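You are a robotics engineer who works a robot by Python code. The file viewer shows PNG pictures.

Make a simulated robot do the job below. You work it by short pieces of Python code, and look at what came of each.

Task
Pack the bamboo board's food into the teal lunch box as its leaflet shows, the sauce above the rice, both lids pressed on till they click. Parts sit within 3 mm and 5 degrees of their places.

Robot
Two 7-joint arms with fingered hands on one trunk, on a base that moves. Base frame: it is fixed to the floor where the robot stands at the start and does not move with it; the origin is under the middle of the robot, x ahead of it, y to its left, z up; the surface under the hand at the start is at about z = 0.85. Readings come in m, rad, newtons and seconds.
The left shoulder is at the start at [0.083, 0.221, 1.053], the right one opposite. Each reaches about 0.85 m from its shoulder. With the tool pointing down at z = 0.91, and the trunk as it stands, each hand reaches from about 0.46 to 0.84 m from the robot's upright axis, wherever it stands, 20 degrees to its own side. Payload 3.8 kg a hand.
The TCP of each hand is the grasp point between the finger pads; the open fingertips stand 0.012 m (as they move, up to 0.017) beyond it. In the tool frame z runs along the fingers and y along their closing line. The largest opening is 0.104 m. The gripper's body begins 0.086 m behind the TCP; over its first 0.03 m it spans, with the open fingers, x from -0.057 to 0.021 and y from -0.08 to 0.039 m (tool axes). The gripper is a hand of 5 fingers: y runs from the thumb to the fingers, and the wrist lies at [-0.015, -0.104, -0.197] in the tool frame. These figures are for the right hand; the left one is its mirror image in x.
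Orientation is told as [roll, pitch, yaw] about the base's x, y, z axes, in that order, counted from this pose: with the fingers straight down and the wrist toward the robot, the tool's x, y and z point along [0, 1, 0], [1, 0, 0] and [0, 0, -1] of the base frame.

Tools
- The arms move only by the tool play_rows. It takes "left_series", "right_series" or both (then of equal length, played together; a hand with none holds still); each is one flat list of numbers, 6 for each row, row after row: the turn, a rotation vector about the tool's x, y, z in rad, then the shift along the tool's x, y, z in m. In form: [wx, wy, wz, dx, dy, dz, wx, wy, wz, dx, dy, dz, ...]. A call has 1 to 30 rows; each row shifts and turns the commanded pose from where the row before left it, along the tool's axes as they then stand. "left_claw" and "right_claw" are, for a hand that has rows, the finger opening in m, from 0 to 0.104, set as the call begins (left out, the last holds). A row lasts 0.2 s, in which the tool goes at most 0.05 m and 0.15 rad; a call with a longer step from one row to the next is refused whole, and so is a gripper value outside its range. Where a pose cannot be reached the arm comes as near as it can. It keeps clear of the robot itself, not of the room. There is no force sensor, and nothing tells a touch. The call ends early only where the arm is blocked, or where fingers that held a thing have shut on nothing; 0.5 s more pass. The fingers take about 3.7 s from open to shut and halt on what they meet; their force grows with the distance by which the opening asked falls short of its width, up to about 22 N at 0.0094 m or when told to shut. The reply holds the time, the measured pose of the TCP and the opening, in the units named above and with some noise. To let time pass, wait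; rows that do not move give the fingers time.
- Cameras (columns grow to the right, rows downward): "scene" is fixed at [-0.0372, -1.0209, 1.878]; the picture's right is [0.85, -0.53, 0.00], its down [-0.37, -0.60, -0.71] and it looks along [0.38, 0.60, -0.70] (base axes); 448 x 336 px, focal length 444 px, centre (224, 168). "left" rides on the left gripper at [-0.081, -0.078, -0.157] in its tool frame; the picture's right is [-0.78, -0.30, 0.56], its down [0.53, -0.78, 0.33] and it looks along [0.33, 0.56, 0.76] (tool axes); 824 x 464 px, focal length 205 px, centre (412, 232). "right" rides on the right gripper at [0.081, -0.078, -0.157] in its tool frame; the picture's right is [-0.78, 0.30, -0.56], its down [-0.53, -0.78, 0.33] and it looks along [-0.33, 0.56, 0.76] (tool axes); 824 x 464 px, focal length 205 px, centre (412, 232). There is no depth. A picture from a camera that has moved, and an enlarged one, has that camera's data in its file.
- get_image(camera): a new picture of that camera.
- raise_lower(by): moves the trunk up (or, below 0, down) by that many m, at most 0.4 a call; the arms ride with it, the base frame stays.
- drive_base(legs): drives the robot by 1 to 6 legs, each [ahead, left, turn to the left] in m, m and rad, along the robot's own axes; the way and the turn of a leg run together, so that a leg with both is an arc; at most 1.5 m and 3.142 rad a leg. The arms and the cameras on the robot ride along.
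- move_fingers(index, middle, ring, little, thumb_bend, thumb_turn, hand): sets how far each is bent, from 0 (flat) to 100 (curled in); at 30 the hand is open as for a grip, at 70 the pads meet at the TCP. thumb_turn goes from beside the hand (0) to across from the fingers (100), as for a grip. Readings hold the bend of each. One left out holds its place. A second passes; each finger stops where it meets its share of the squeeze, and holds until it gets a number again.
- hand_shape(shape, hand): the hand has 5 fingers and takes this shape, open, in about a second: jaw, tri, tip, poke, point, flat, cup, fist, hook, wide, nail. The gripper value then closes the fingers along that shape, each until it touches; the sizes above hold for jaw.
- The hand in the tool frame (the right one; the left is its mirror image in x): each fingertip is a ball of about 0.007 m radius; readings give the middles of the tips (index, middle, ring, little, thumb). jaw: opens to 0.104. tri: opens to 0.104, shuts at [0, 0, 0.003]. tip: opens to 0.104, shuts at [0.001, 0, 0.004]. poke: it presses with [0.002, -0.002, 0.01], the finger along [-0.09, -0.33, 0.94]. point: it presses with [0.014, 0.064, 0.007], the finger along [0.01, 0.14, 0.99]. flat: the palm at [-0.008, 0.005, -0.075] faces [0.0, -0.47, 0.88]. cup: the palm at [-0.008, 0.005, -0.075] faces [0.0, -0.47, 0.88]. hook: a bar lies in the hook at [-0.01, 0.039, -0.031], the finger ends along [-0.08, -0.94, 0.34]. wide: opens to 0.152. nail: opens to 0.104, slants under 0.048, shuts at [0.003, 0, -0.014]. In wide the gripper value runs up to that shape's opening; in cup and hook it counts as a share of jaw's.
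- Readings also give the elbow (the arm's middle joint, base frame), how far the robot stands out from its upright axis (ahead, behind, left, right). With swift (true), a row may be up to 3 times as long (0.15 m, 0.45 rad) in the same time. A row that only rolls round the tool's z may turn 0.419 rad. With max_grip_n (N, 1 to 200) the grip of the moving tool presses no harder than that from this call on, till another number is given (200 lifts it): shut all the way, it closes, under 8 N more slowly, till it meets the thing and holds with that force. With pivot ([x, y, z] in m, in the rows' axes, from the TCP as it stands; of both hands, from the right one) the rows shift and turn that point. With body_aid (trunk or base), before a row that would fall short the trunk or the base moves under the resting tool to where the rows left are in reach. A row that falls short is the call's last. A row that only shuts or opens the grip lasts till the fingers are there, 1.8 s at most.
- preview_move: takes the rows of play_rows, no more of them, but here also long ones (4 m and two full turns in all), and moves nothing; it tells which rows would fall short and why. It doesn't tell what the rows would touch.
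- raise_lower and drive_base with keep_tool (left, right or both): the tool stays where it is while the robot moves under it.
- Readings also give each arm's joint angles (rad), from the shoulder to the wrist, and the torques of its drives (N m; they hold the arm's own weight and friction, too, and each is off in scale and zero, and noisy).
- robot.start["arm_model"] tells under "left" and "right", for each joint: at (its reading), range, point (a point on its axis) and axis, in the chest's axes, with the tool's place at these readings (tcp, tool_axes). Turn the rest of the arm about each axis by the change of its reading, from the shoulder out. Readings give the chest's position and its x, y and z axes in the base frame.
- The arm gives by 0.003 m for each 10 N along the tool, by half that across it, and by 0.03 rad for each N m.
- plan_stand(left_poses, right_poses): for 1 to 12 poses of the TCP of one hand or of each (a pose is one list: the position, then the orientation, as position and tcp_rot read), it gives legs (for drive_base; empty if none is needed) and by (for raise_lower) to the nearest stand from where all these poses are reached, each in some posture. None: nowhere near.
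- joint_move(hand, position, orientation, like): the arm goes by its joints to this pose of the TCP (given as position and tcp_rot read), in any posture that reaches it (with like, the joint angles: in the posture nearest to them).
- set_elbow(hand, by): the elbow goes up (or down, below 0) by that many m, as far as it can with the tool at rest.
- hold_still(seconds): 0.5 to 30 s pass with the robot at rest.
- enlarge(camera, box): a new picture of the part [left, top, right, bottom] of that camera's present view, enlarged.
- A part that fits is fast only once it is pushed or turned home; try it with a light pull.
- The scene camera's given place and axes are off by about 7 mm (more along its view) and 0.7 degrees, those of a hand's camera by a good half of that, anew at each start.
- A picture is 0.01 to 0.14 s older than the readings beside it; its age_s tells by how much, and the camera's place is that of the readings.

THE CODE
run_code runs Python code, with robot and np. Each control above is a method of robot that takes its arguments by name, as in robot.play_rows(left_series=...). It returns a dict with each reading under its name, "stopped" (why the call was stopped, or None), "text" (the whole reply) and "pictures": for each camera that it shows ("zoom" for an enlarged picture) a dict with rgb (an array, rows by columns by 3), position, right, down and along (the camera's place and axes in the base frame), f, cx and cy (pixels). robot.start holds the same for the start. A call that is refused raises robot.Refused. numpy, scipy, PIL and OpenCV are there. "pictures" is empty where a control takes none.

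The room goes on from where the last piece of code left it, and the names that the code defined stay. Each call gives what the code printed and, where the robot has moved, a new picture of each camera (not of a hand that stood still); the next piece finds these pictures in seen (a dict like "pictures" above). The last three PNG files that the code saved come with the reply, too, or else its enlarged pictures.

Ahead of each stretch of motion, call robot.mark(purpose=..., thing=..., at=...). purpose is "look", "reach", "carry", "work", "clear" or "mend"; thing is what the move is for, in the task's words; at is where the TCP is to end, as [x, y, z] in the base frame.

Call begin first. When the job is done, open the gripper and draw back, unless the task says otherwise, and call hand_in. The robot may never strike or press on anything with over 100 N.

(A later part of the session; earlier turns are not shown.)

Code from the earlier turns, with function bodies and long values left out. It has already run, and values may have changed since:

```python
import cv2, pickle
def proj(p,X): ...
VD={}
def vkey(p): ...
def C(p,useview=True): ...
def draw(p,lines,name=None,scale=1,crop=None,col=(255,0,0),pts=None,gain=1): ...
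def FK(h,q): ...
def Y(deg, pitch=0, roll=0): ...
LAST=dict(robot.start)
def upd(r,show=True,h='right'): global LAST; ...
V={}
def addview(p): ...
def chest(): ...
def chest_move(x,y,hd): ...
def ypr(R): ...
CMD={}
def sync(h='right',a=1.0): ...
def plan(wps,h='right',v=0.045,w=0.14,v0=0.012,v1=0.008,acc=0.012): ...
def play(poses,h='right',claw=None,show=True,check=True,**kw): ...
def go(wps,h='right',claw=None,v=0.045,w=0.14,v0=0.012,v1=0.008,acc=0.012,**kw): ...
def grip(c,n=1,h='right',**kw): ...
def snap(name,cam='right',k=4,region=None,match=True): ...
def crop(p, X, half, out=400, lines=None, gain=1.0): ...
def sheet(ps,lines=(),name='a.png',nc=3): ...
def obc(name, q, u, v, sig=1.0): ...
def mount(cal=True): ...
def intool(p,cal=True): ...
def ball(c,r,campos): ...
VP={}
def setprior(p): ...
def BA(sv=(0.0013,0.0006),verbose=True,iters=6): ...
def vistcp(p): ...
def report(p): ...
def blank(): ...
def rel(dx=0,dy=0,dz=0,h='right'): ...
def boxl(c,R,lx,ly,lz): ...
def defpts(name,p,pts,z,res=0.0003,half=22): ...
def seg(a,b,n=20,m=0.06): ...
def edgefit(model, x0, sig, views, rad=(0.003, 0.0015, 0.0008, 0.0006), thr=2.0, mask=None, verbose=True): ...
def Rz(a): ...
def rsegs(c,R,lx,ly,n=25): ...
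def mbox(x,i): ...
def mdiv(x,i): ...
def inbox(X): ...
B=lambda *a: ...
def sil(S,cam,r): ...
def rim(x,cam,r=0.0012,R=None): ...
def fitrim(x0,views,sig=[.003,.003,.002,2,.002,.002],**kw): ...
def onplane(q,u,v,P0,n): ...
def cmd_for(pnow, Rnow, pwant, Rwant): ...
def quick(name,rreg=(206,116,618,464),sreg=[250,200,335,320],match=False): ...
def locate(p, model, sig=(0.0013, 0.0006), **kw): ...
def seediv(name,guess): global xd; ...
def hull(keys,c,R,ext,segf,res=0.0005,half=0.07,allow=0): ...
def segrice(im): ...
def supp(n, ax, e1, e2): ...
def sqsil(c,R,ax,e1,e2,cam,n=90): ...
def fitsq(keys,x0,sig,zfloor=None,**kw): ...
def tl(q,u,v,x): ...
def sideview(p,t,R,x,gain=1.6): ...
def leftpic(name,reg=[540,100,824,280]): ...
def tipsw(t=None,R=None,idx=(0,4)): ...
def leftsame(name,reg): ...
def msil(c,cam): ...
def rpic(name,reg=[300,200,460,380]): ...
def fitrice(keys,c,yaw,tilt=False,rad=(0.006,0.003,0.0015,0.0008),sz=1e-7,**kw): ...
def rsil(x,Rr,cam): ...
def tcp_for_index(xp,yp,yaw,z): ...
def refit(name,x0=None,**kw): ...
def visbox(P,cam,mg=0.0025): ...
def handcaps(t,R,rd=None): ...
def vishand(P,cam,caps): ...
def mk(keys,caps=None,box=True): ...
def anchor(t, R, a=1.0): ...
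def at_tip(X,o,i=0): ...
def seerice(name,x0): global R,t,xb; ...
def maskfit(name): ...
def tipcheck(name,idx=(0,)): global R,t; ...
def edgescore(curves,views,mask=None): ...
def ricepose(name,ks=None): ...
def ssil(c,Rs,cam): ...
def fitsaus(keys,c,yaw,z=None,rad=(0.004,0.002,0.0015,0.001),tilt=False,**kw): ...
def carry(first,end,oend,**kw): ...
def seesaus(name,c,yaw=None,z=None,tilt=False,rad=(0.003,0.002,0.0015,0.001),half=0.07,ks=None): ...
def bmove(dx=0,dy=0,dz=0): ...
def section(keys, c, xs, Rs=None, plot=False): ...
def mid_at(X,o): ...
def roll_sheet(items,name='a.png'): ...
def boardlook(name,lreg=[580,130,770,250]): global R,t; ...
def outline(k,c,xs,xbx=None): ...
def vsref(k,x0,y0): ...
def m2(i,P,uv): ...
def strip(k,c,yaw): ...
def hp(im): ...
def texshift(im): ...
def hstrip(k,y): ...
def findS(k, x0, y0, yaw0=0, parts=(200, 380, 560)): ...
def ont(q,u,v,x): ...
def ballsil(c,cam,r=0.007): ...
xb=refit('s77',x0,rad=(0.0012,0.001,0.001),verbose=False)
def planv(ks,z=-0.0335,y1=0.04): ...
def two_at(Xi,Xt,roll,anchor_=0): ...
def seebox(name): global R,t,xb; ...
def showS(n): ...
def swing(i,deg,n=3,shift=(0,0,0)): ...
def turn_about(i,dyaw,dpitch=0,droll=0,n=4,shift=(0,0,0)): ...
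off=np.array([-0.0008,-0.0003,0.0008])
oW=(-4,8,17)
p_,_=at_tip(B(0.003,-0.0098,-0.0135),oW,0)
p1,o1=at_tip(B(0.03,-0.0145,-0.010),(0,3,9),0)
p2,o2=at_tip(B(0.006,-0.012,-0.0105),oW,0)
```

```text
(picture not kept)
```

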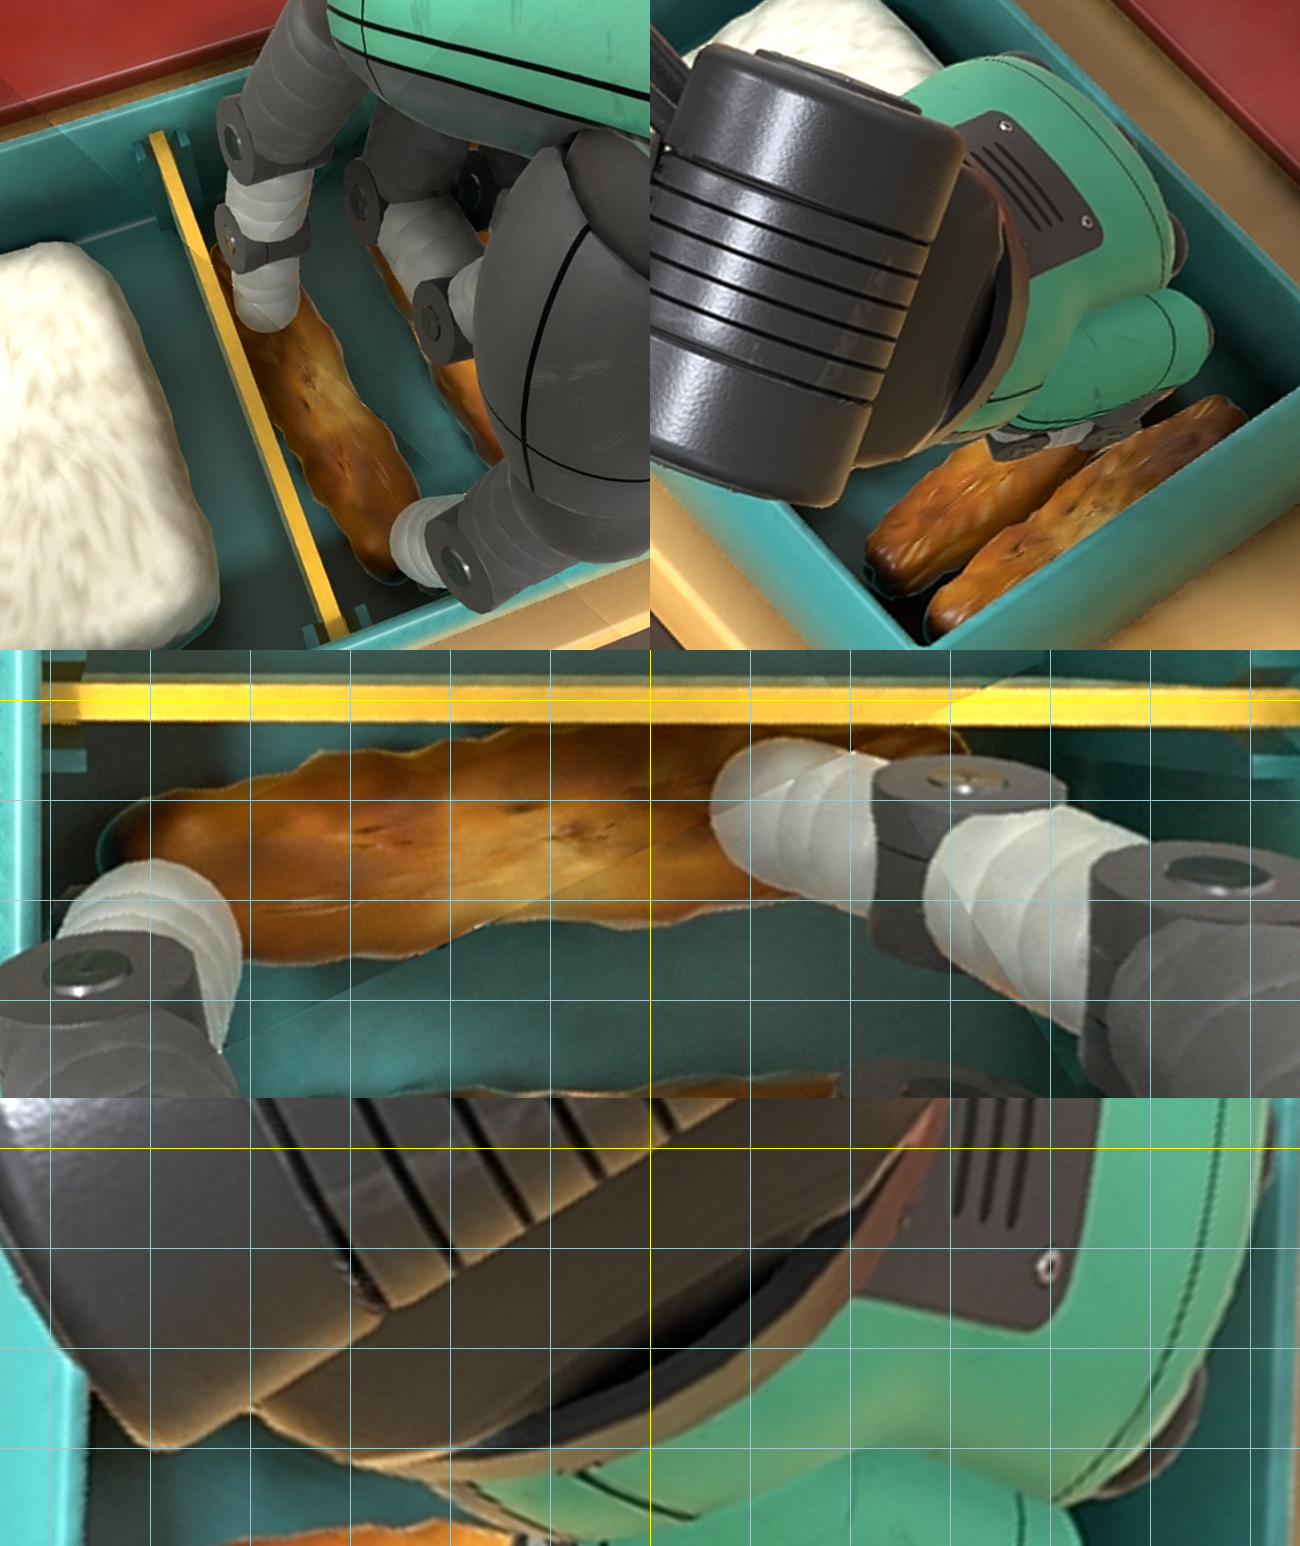

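```python
def rimscore(k,x):
    pc=C(V[k]); im=cv2.GaussianBlur(np.sqrt(V[k]['rgb'].astype(np.float32))*16,(0,0),1.0); cur=rim(x,pc['position']); P=np.vstack(cur); uv=proj(pc,P)
    tg=np.vstack([np.gradient(proj(pc,c),axis=0) for c in cur]); nn=np.stack([-tg[:,1],tg[:,0]],1); nn/=np.linalg.norm(nn,axis=1)[:,None]
    g=lambda s: cv2.remap(im,(uv+s*nn-0.5)[None,:,0].astype(np.float32),(uv+s*nn-0.5)[None,:,1].astype(np.float32),cv2.INTER_LINEAR)[0]
    return np.minimum(np.linalg.norm(g(2)-g(-2),axis=1),25).mean()
setprior(V['r97']); VD[vkey(V['r97'])]=VP[vkey(V['r97'])].copy()
res=[]
for dx in (-0.016,-0.012,-0.008):
  for dy in (-0.002,0.003):
    for dw in (-2,0,2):
        x0=np.array([0.4496,-0.565,0.8957,-7.5+dw,xb[4],xb[5]]); x0[:2]+=(Rz(-6)@[dx,dy,0])[:2]
        x1=refit('r97',x0,verbose=False); res.append((rimscore('r97',x1),x1))
res.sort(key=lambda a:-a[0])
for s,x in res[:4]: print(round(s,1),x[:4])
xb=refit('s97',res[0][1],rad=(0.0015,0.001,0.0008),verbose=False); print(xb[:4],rimscore('s97',xb))
t,R=locate(V['r97'],lambda o: rim(xb,o),verbose=False); print('tips',[(inbox(a)*1000).round(1) for a in tipsw(t,R)])
sheet([draw(q,[rim(xb,q['position'])]) for q in [crop(V[k],B(0,0,0),0.12,650,gain=1.5) for k in ['r97','s97']]],name='b.png'); showS('97')
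```

```text
17.8 [ 0.4412 -0.5636  0.8957 -9.2564]
17.8 [ 0.4412 -0.5636  0.8957 -9.2551]
17.8 [ 0.4412 -0.5636  0.8957 -9.2526]
17.8 [ 0.4412 -0.5636  0.8957 -9.2569]
[ 0.4409 -0.5635  0.8957 -9.2371] 21.837446
seen tcp [ 0.4121 -0.5788  0.8903] [-4.18  7.82 17.05] | minus cmd [-1.  -0.7  1.3] [-0.18 -0.18  0.05]
tips [array([ 12.4, -10.3, -12.8]), array([-47.3, -21.7,  -6. ])]
r97 [-0.0769  0.0086  0.1799]
s97 [-0.3947 -0.5223  0.9765]
at 277 s; pictures: b.png, a.png
```

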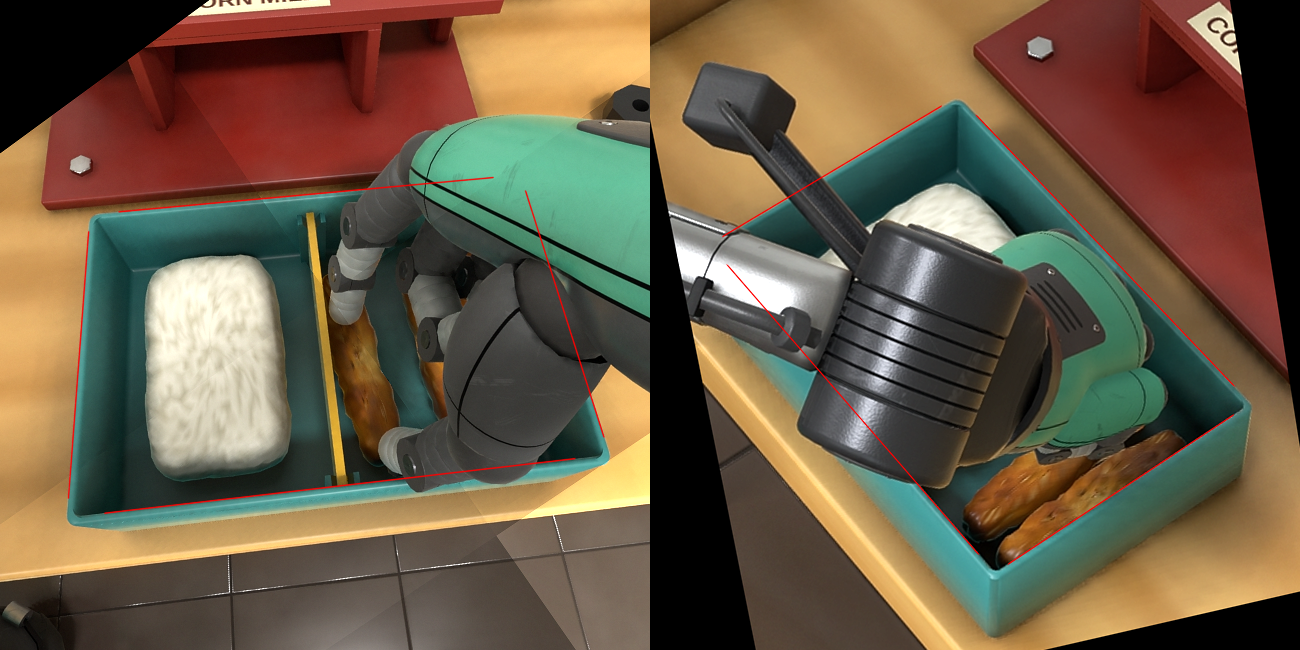

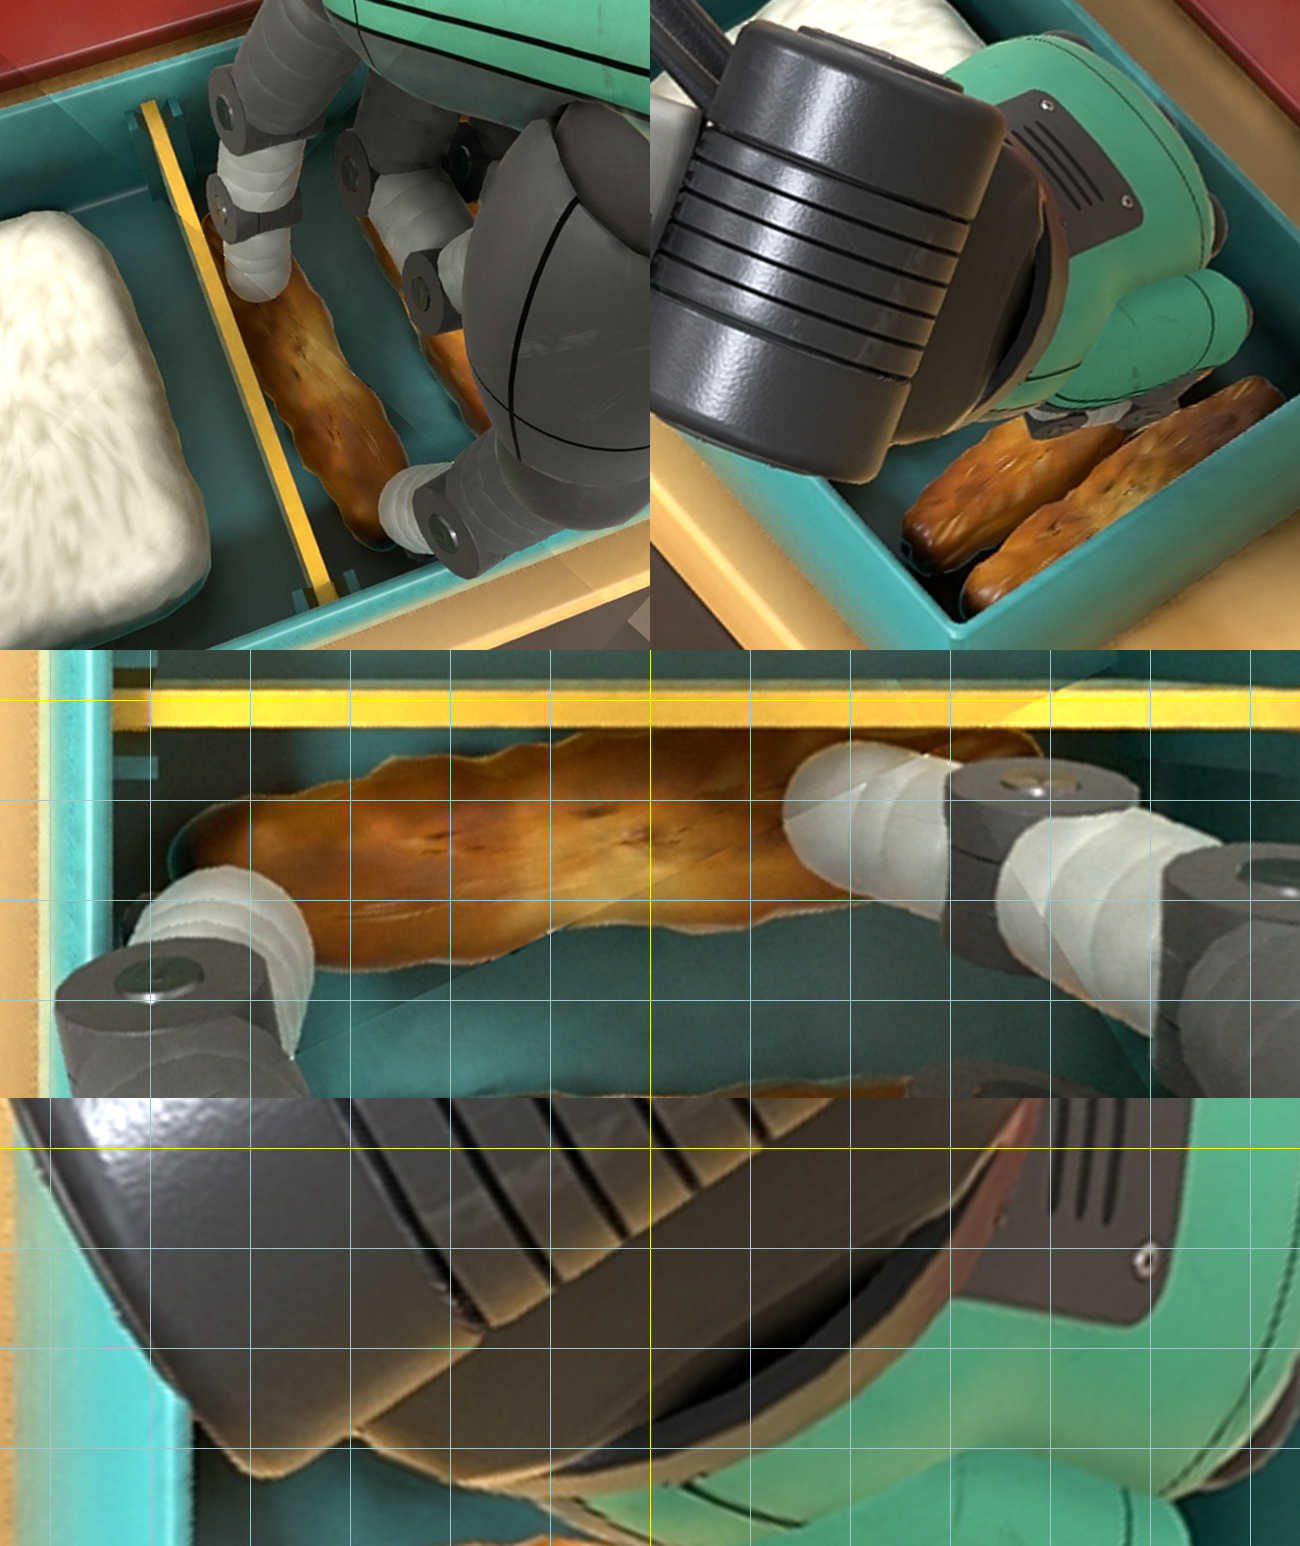

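```python
off=np.array([-0.0008,-0.0003,0.0009])
oW=(-7.5,-5.5,17)
pT=B(0.006,-0.0125,-0.008)-Y(*oW)@[0.006,0.008,0.004]
print('tips there now',[(inbox(a)*1000).round(1) for a in tipsw(pT,Y(*oW))],'thumb after',(inbox(pT+Y(*oW)@[-0.001,-0.037,0.003])*1000).round(1))
go([(bmove(0.003,-0.002,0.005),None),(pT-off,oW)],v=0.008,w=0.08,v1=0.003,acc=0.004)
upd(robot.move_fingers(index=69,thumb_bend=47,hand='right')); print(LAST['right_bend'],LAST['right_fingertips'])
seebox('98'); showS('98')
```

```text
tips there now [array([ 37.5, -12.5,  -4.9]), array([-22.7, -20.4, -12.2])] thumb after [-38.5 -20.8 -13.4]
t 277.9 stopped: None | pos [0.4342, -0.5835, 0.8887] rpy [16.9 -5.7 -7.3] w 0.0464
   q [-0.702, 0.81, 1.548, 0.667, 1.574, -1.452, -1.147] tau [-5.99, 9.33, 3.12, 2.76, 0.95, 0.14, -0.06] elbow [0.2285, -0.3234, 1.1107] base [0.1683, 0.1386, 0.346] chest [0.1549, 0.1316, 1.2417]
   rows 5 meas-cmd mm [-2.4 -1.2  0.6] deg [ 0.17 -0.17 -0.1 ]
t 279.2 stopped: None | pos [0.4343, -0.5835, 0.8889] rpy [16.9 -5.7 -7.3] w 0.0375
   q [-0.702, 0.81, 1.548, 0.667, 1.574, -1.452, -1.147] tau [-6.38, 9.43, 3.01, 2.57, 0.88, 0.07, 0.0] elbow [0.2285, -0.3234, 1.1107] base [0.1682, 0.1386, 0.346] chest [0.1549, 0.1317, 1.2417]
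[63.0, 93.0, 95.0, 96.0, 49.0, 100.0] [[0.007, 0.0144, 0.0051], [-0.0087, -0.004, -0.0464], [-0.0248, -0.0072, -0.0553], [-0.038, -0.0085, -0.0618], [-0.0049, -0.0372, 0.0035]]
[ 0.4407 -0.5634  0.8957 -9.3907]
seen tcp [ 0.4349 -0.583   0.8893] [-7.38 -5.67 16.94] | minus cmd [-1.7 -0.7  1.2] [ 0.12 -0.17 -0.06]
tips [array([ 11.8, -11.7,  -7.8]), array([-38.9, -25.3, -14.9])] seen-read [0.6 0.5 0.4]
r98 [-0.0938  0.0095  0.1625]
s98 [-0.3932 -0.5235  0.9765]
at 279 s; pictures: scene, right, z.png, a.png
```

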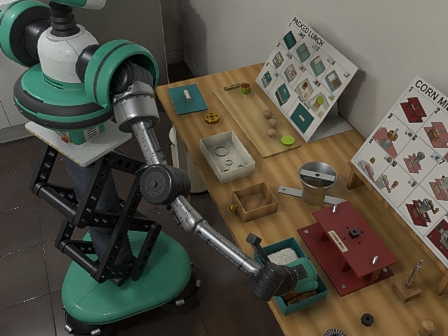

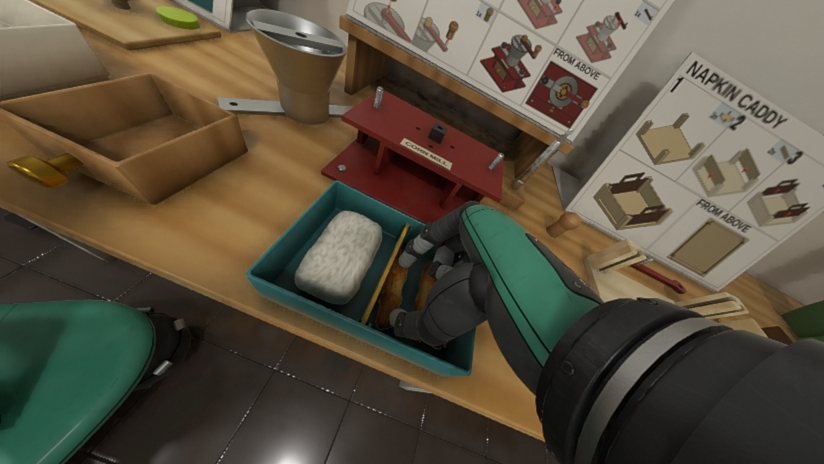

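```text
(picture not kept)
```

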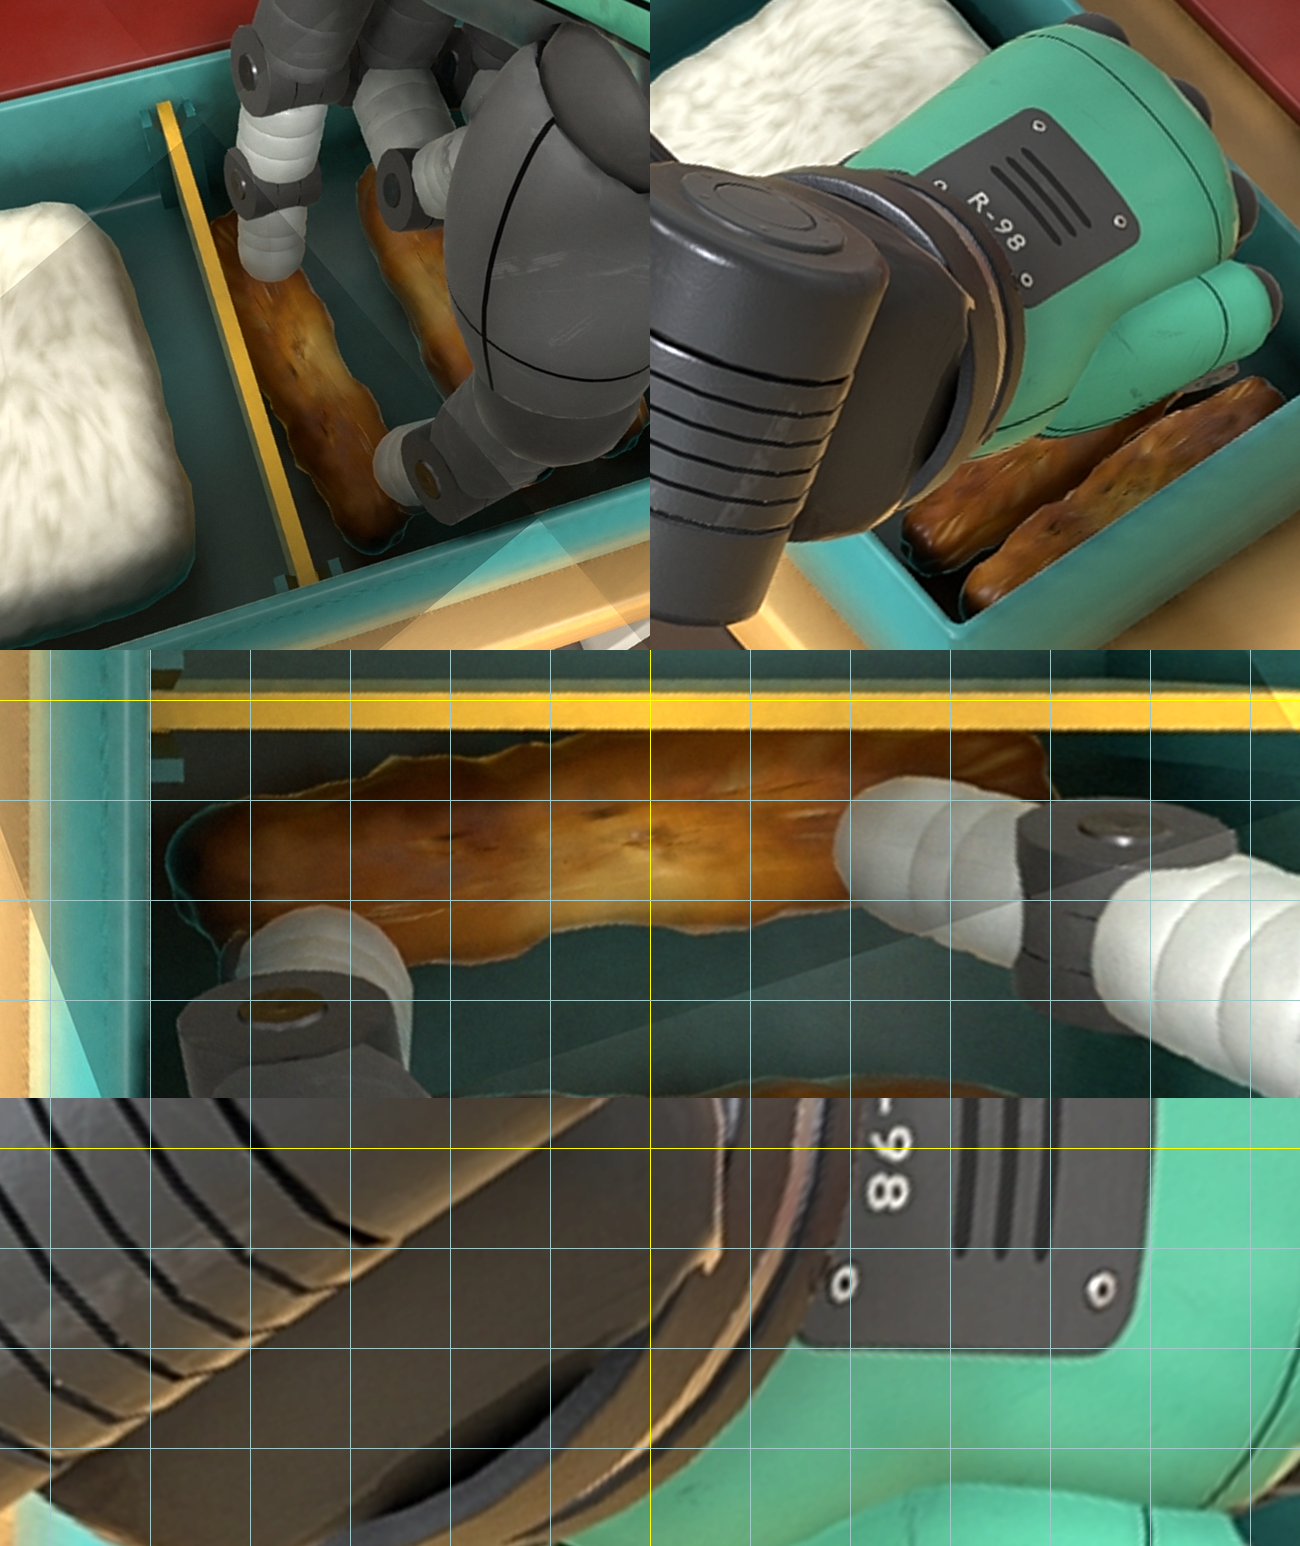

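```python
off=t-CMD['right'][0]+[0.0005,0.0007,0.0002]
p_,o_=two_at(B(0.012,-0.0088,-0.0133),B(-0.038,-0.0170,-0.0148),17,4)
go([(p_-off,o_)],v=0.003,w=0.04)
print(LAST['right_bend'],LAST['right_fingertips'])
seebox('99'); showS('99')
```

```text
orient [-13.    0.4  17. ] spacing 53.0 wanted 50.7
t 280.3 stopped: None | pos [0.4393, -0.579, 0.885] rpy [ 16.9   0.3 -13.2] w 0.0311
   q [-0.719, 0.754, 1.497, 0.824, 1.508, -1.388, -0.929] tau [-6.88, 8.68, 3.56, 2.57, 0.74, 0.24, 0.02] elbow [0.2168, -0.3128, 1.102] base [0.1682, 0.1386, 0.346] chest [0.1549, 0.1317, 1.2417]
   rows 4 meas-cmd mm [ 0.6 -0.3  1. ] deg [-0.17 -0.08 -0.1 ]
[69.0, 93.0, 95.0, 96.0, 51.0, 100.0] [[0.0058, 0.0081, 0.0032], [-0.0087, -0.004, -0.0464], [-0.0248, -0.0072, -0.0553], [-0.038, -0.0085, -0.0618], [-0.0049, -0.0372, 0.0035]]
[ 0.4407 -0.5634  0.8957 -9.3093]
seen tcp [ 0.4388 -0.5793  0.8849] [-13.05   0.34  16.83] | minus cmd [ 0.1 -0.6  0.8] [-0.04 -0.08 -0.17]
tips [array([  9.2, -10.1, -12.3]), array([-36.7, -17.3, -15.4])] seen-read [-0.5 -0.3 -0.1]
r99 [-0.069   0.0219  0.1665]
s99 [-0.3939 -0.5229  0.9765]
at 280 s; pictures: scene, right, z.png, a.png
```

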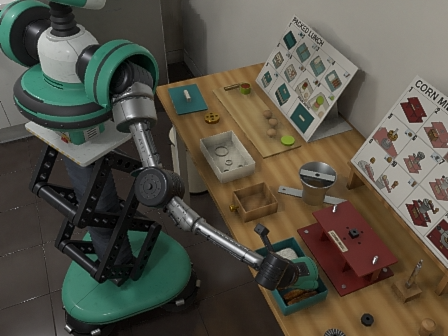

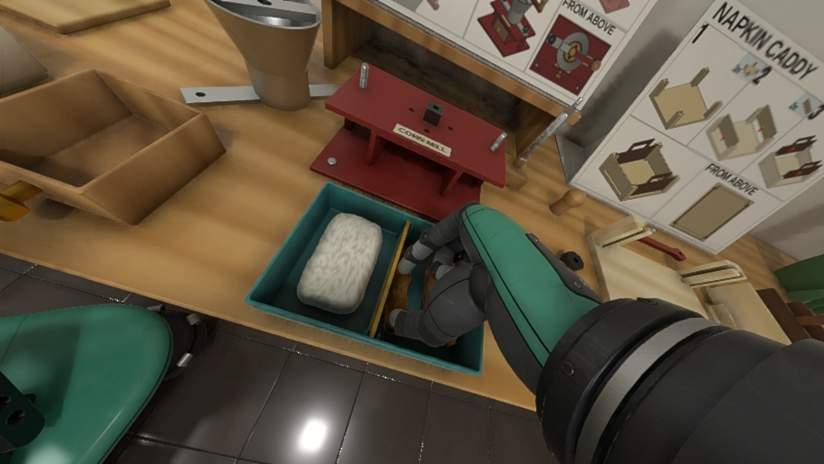

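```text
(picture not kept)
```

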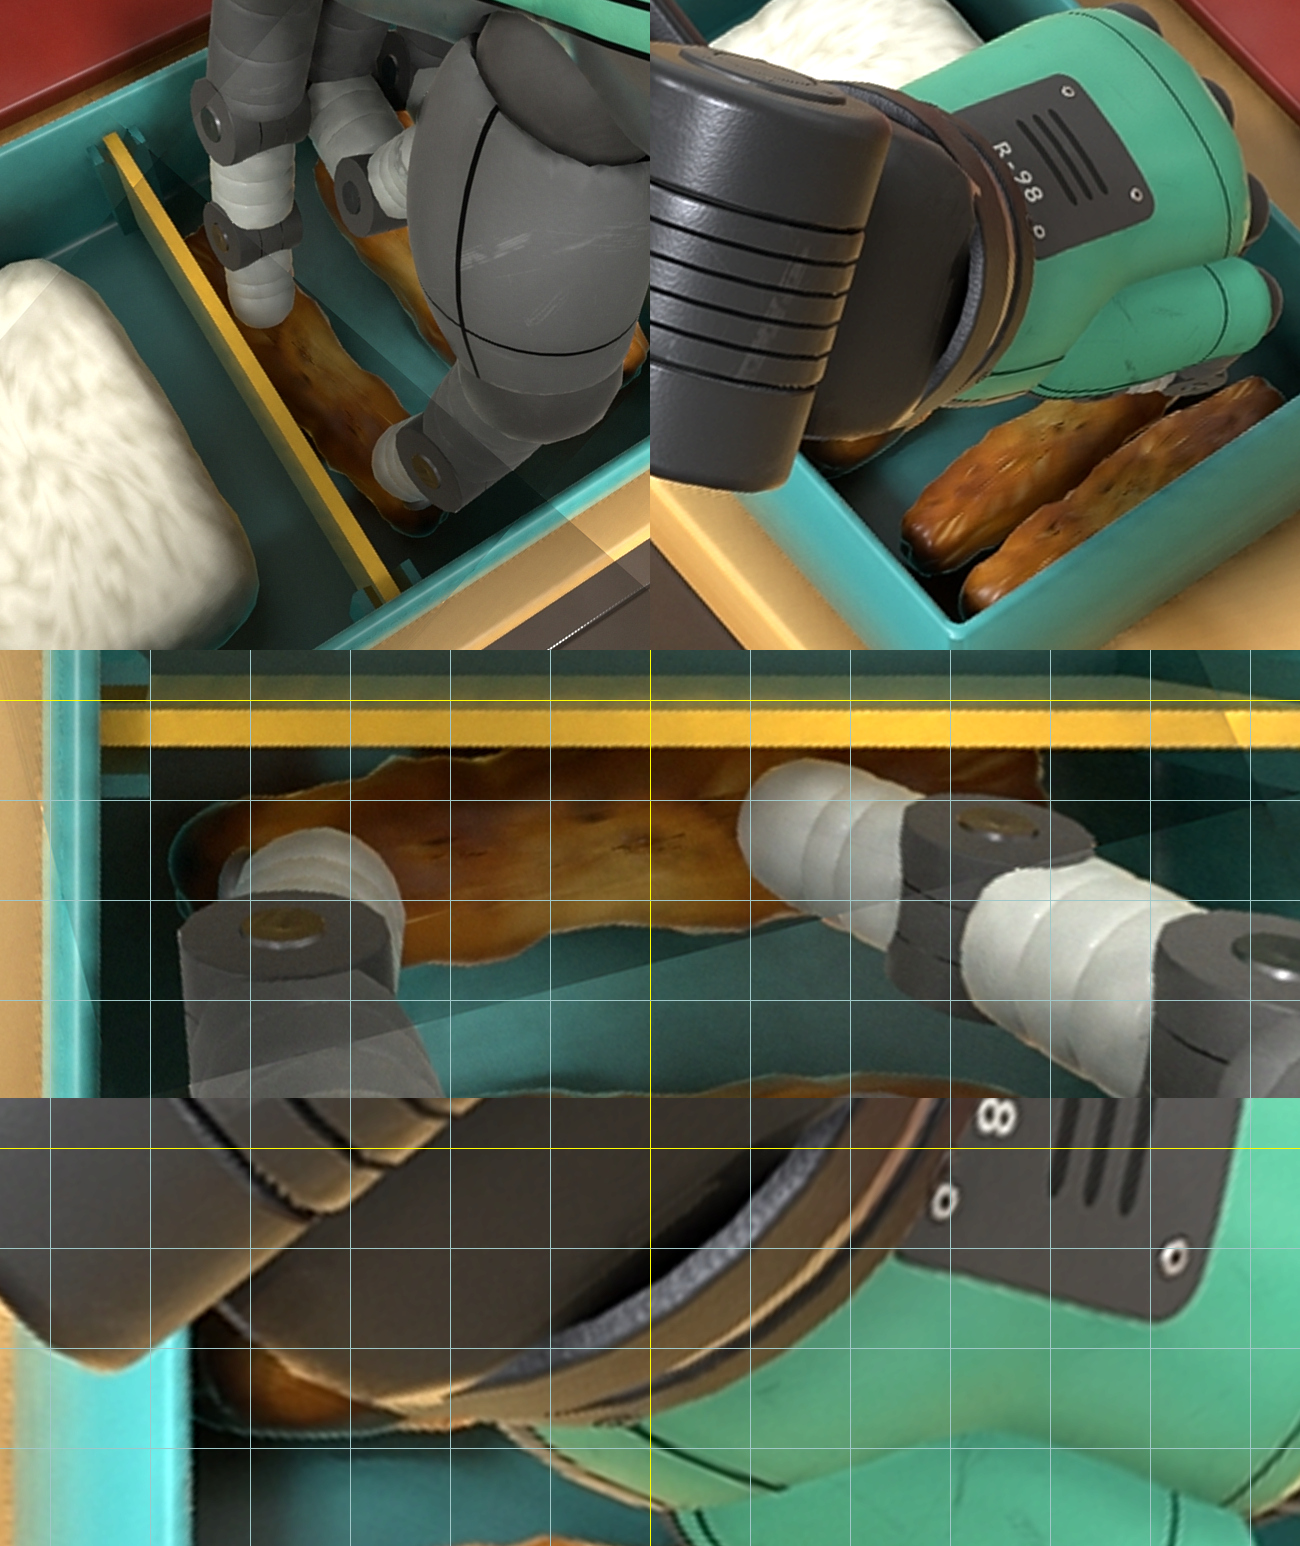

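```python
turn_about(4,1.1,1.3,0,3,shift=(0,0,-0.0040))
print(LAST['right_bend'],LAST['right_fingertips'])
seebox('100'); showS('100')
```

```text
t 281.4 stopped: None | pos [0.438, -0.5792, 0.8815] rpy [ 16.7   1.4 -12.1] w 0.0332
   q [-0.717, 0.777, 1.484, 0.789, 1.503, -1.395, -0.949] tau [-6.17, 8.09, 2.84, 2.23, 0.57, 0.23, -0.07] elbow [0.2212, -0.3197, 1.1063] base [0.1682, 0.1385, 0.346] chest [0.1546, 0.132, 1.2417]
   rows 3 meas-cmd mm [-0.9 -1.2  2.3] deg [-0.18 -0.29 -0.27]
[69.0, 93.0, 95.0, 96.0, 52.0, 100.0] [[0.0073, 0.0094, 0.0031], [-0.0087, -0.004, -0.0464], [-0.0248, -0.0072, -0.0553], [-0.038, -0.0085, -0.0618], [-0.004, -0.0378, 0.0032]]
[ 0.4407 -0.5634  0.8957 -9.3341]
seen tcp [ 0.4378 -0.5793  0.8812] [-12.07   1.46  16.71] | minus cmd [-1.  -1.3  2.1] [-0.17 -0.26 -0.29]
tips [array([  9.5,  -8.7, -15.6]), array([-38.2, -17.2, -17.7])] seen-read [-0.2 -0.1 -0.3]
r100 [-0.0671  0.0208  0.1642]
s100 [-0.3937 -0.5231  0.9765]
at 281 s; pictures: scene, right, z.png, a.png
```

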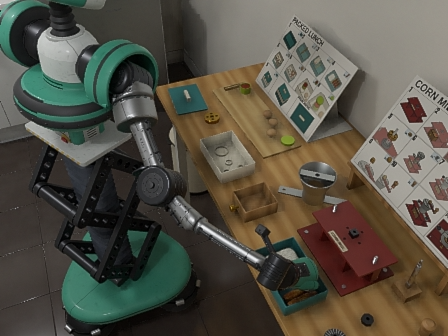

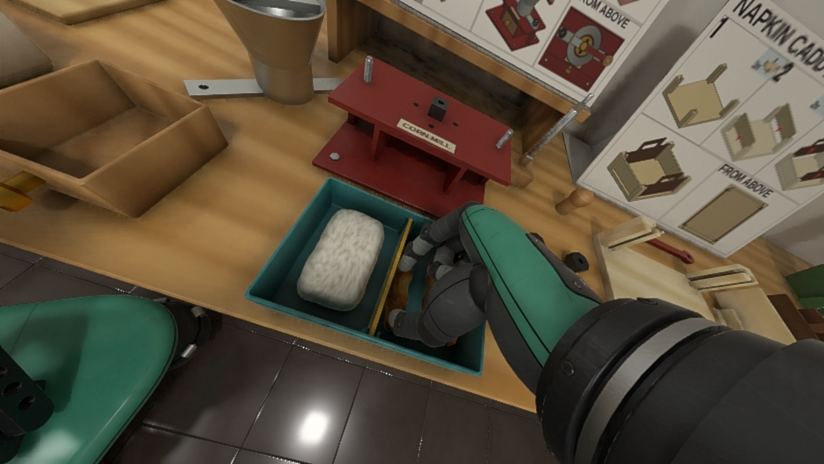

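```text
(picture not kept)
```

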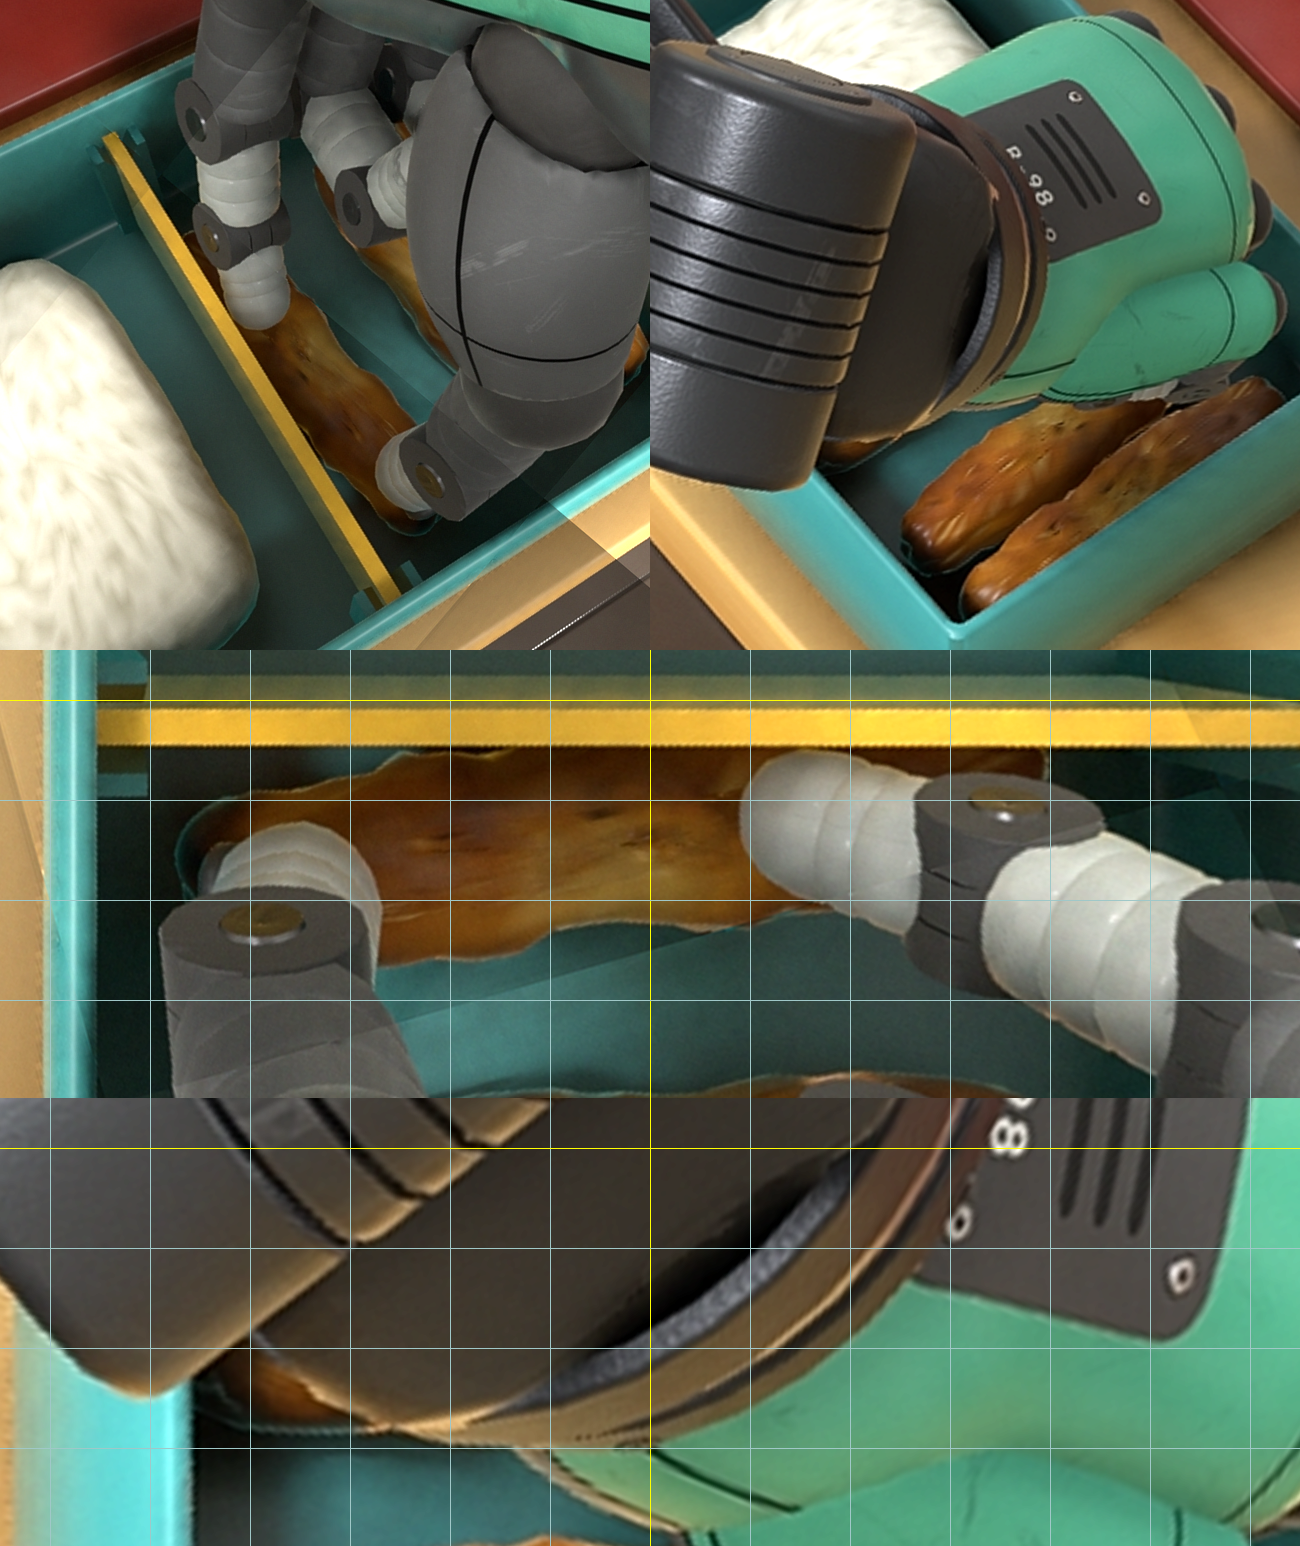

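```python
turn_about(4,-5,0,0,5,shift=(0,0,-0.0004))
print(LAST['right_bend'],LAST['right_fingertips'])
seebox('101'); showS('101')
```

```text
t 283.0 stopped: None | pos [0.4372, -0.5822, 0.8803] rpy [ 16.8   1.3 -16.8] w 0.0347
   q [-0.721, 0.73, 1.494, 0.86, 1.484, -1.349, -0.859] tau [-6.31, 7.96, 3.32, 2.05, 0.23, 0.14, -0.06] elbow [0.2142, -0.3126, 1.0959] base [0.1683, 0.1386, 0.346] chest [0.1549, 0.132, 1.2417]
   rows 5 meas-cmd mm [-1.1 -0.9  1.5] deg [ 0.12 -0.46 -0.16]
[66.0, 93.0, 95.0, 96.0, 53.0, 100.0] [[0.0054, 0.0107, 0.0046], [-0.0087, -0.004, -0.0464], [-0.0248, -0.0072, -0.0553], [-0.038, -0.0085, -0.0618], [-0.0036, -0.0381, 0.0025]]
[ 0.4408 -0.5634  0.8957 -9.3039]
seen tcp [ 0.4367 -0.5818  0.8811] [-16.74   1.31  16.8 ] | minus cmd [-1.6 -0.5  2.3] [ 0.16 -0.42 -0.2 ]
tips [array([ 10.3, -13.7, -17.7]), array([-39.2, -16.5, -17.2])] seen-read [-0.5  0.4  0.8]
r101 [-0.0651  0.0233  0.1639]
s101 [-0.394  -0.5229  0.9765]
at 283 s; pictures: scene, right, z.png, a.png
```

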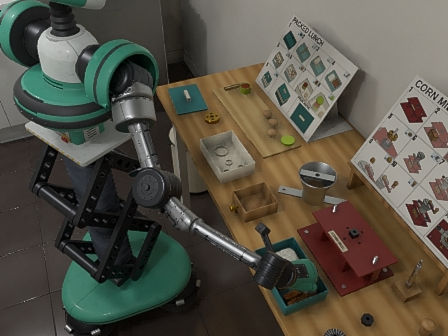

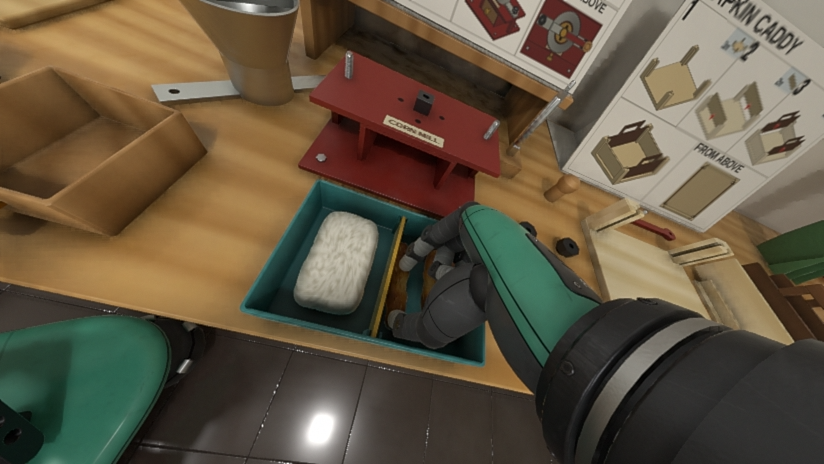

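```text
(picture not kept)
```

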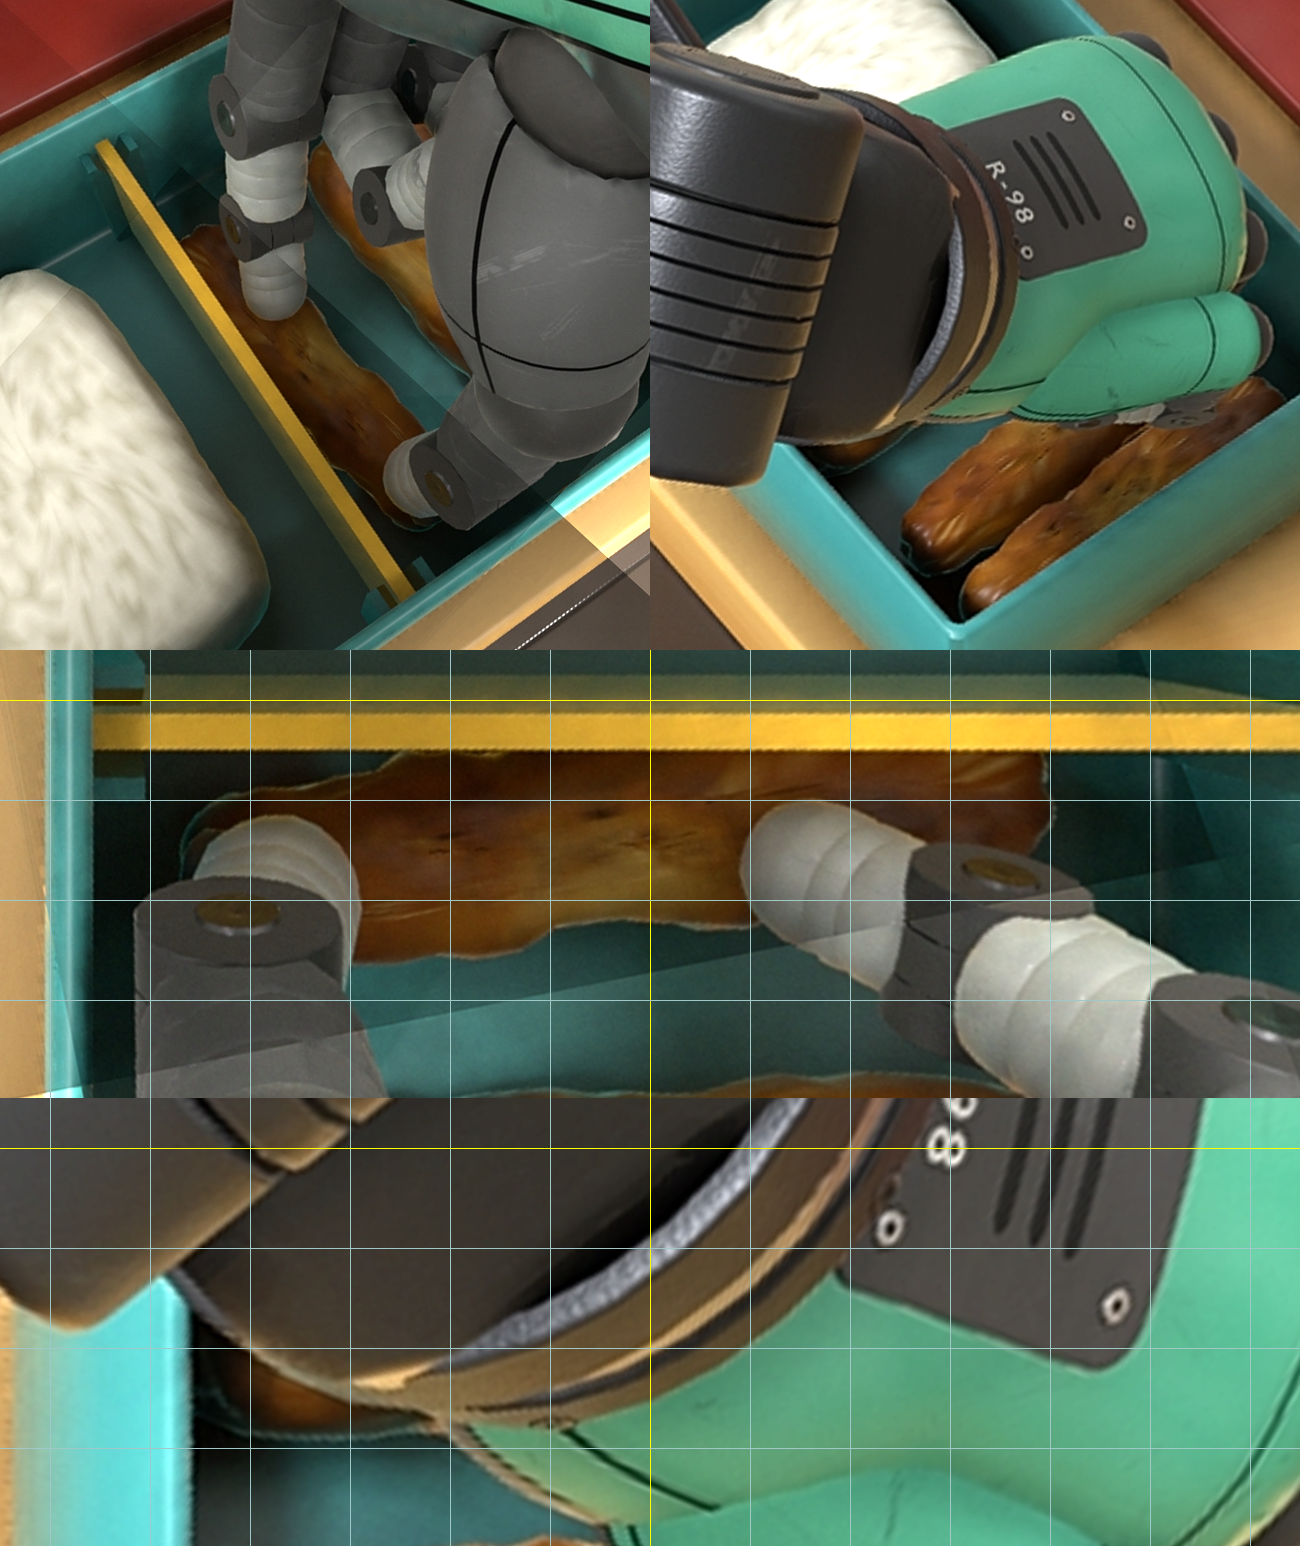

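```python
def turn_path(i,steps):
    p0,R0=CMD['right']; f=np.array(LAST['right_fingertips'][i]); pv=p0+R0@f; o=ypr(R0); P=[]
    for do,sh,n in steps:
        do=np.array(do,float); sh=Rz(xb[3])@np.array(sh,float)
        for s in np.linspace(0,1,n+1)[1:]:
            R1=Y(*(o+s*do)); P.append((pv+sh*s-R1@f,R1))
        o=o+do; pv=pv+sh
    return play(P)
turn_path(4,[((0,-2.8,0),(0.0005,0,0),2),((11.5,0,0),(0.0012,-0.0075,0),7)])
print(LAST['right_bend'],LAST['right_fingertips'])
seebox('102'); showS('102')
```

```text
t 285.3 stopped: None | pos [0.4394, -0.5826, 0.8819] rpy [16.9 -1.  -5.6] w 0.0296
   q [-0.696, 0.88, 1.496, 0.588, 1.536, -1.464, -1.152] tau [-6.2, 8.75, 2.68, 2.36, 0.53, 0.09, -0.05] elbow [0.2453, -0.327, 1.1178] base [0.1683, 0.1386, 0.346] chest [0.1549, 0.1319, 1.2417]
   rows 9 meas-cmd mm [-0.1 -1.3  1.2] deg [-0.15  0.05 -0.1 ]
[68.0, 93.0, 95.0, 96.0, 52.0, 100.0] [[0.0068, 0.0083, 0.0047], [-0.0087, -0.004, -0.0464], [-0.0248, -0.0072, -0.0553], [-0.038, -0.0085, -0.0618], [-0.0038, -0.036, 0.0027]]
[ 0.44   -0.5635  0.8957 -9.4947]
seen tcp [ 0.4384 -0.582   0.8823] [-5.48 -1.04 16.86] | minus cmd [-1.2 -0.7  1.7] [-0.08  0.04 -0.14]
tips [array([  9.3, -10.1, -15.7]), array([-34.2, -23.9, -17.7])] seen-read [-1.   0.6  0.4]
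r102 [-0.0769  0.0093  0.1623]
s102 [-0.3915 -0.524   0.9765]
at 285 s; pictures: scene, right, z.png, a.png
```

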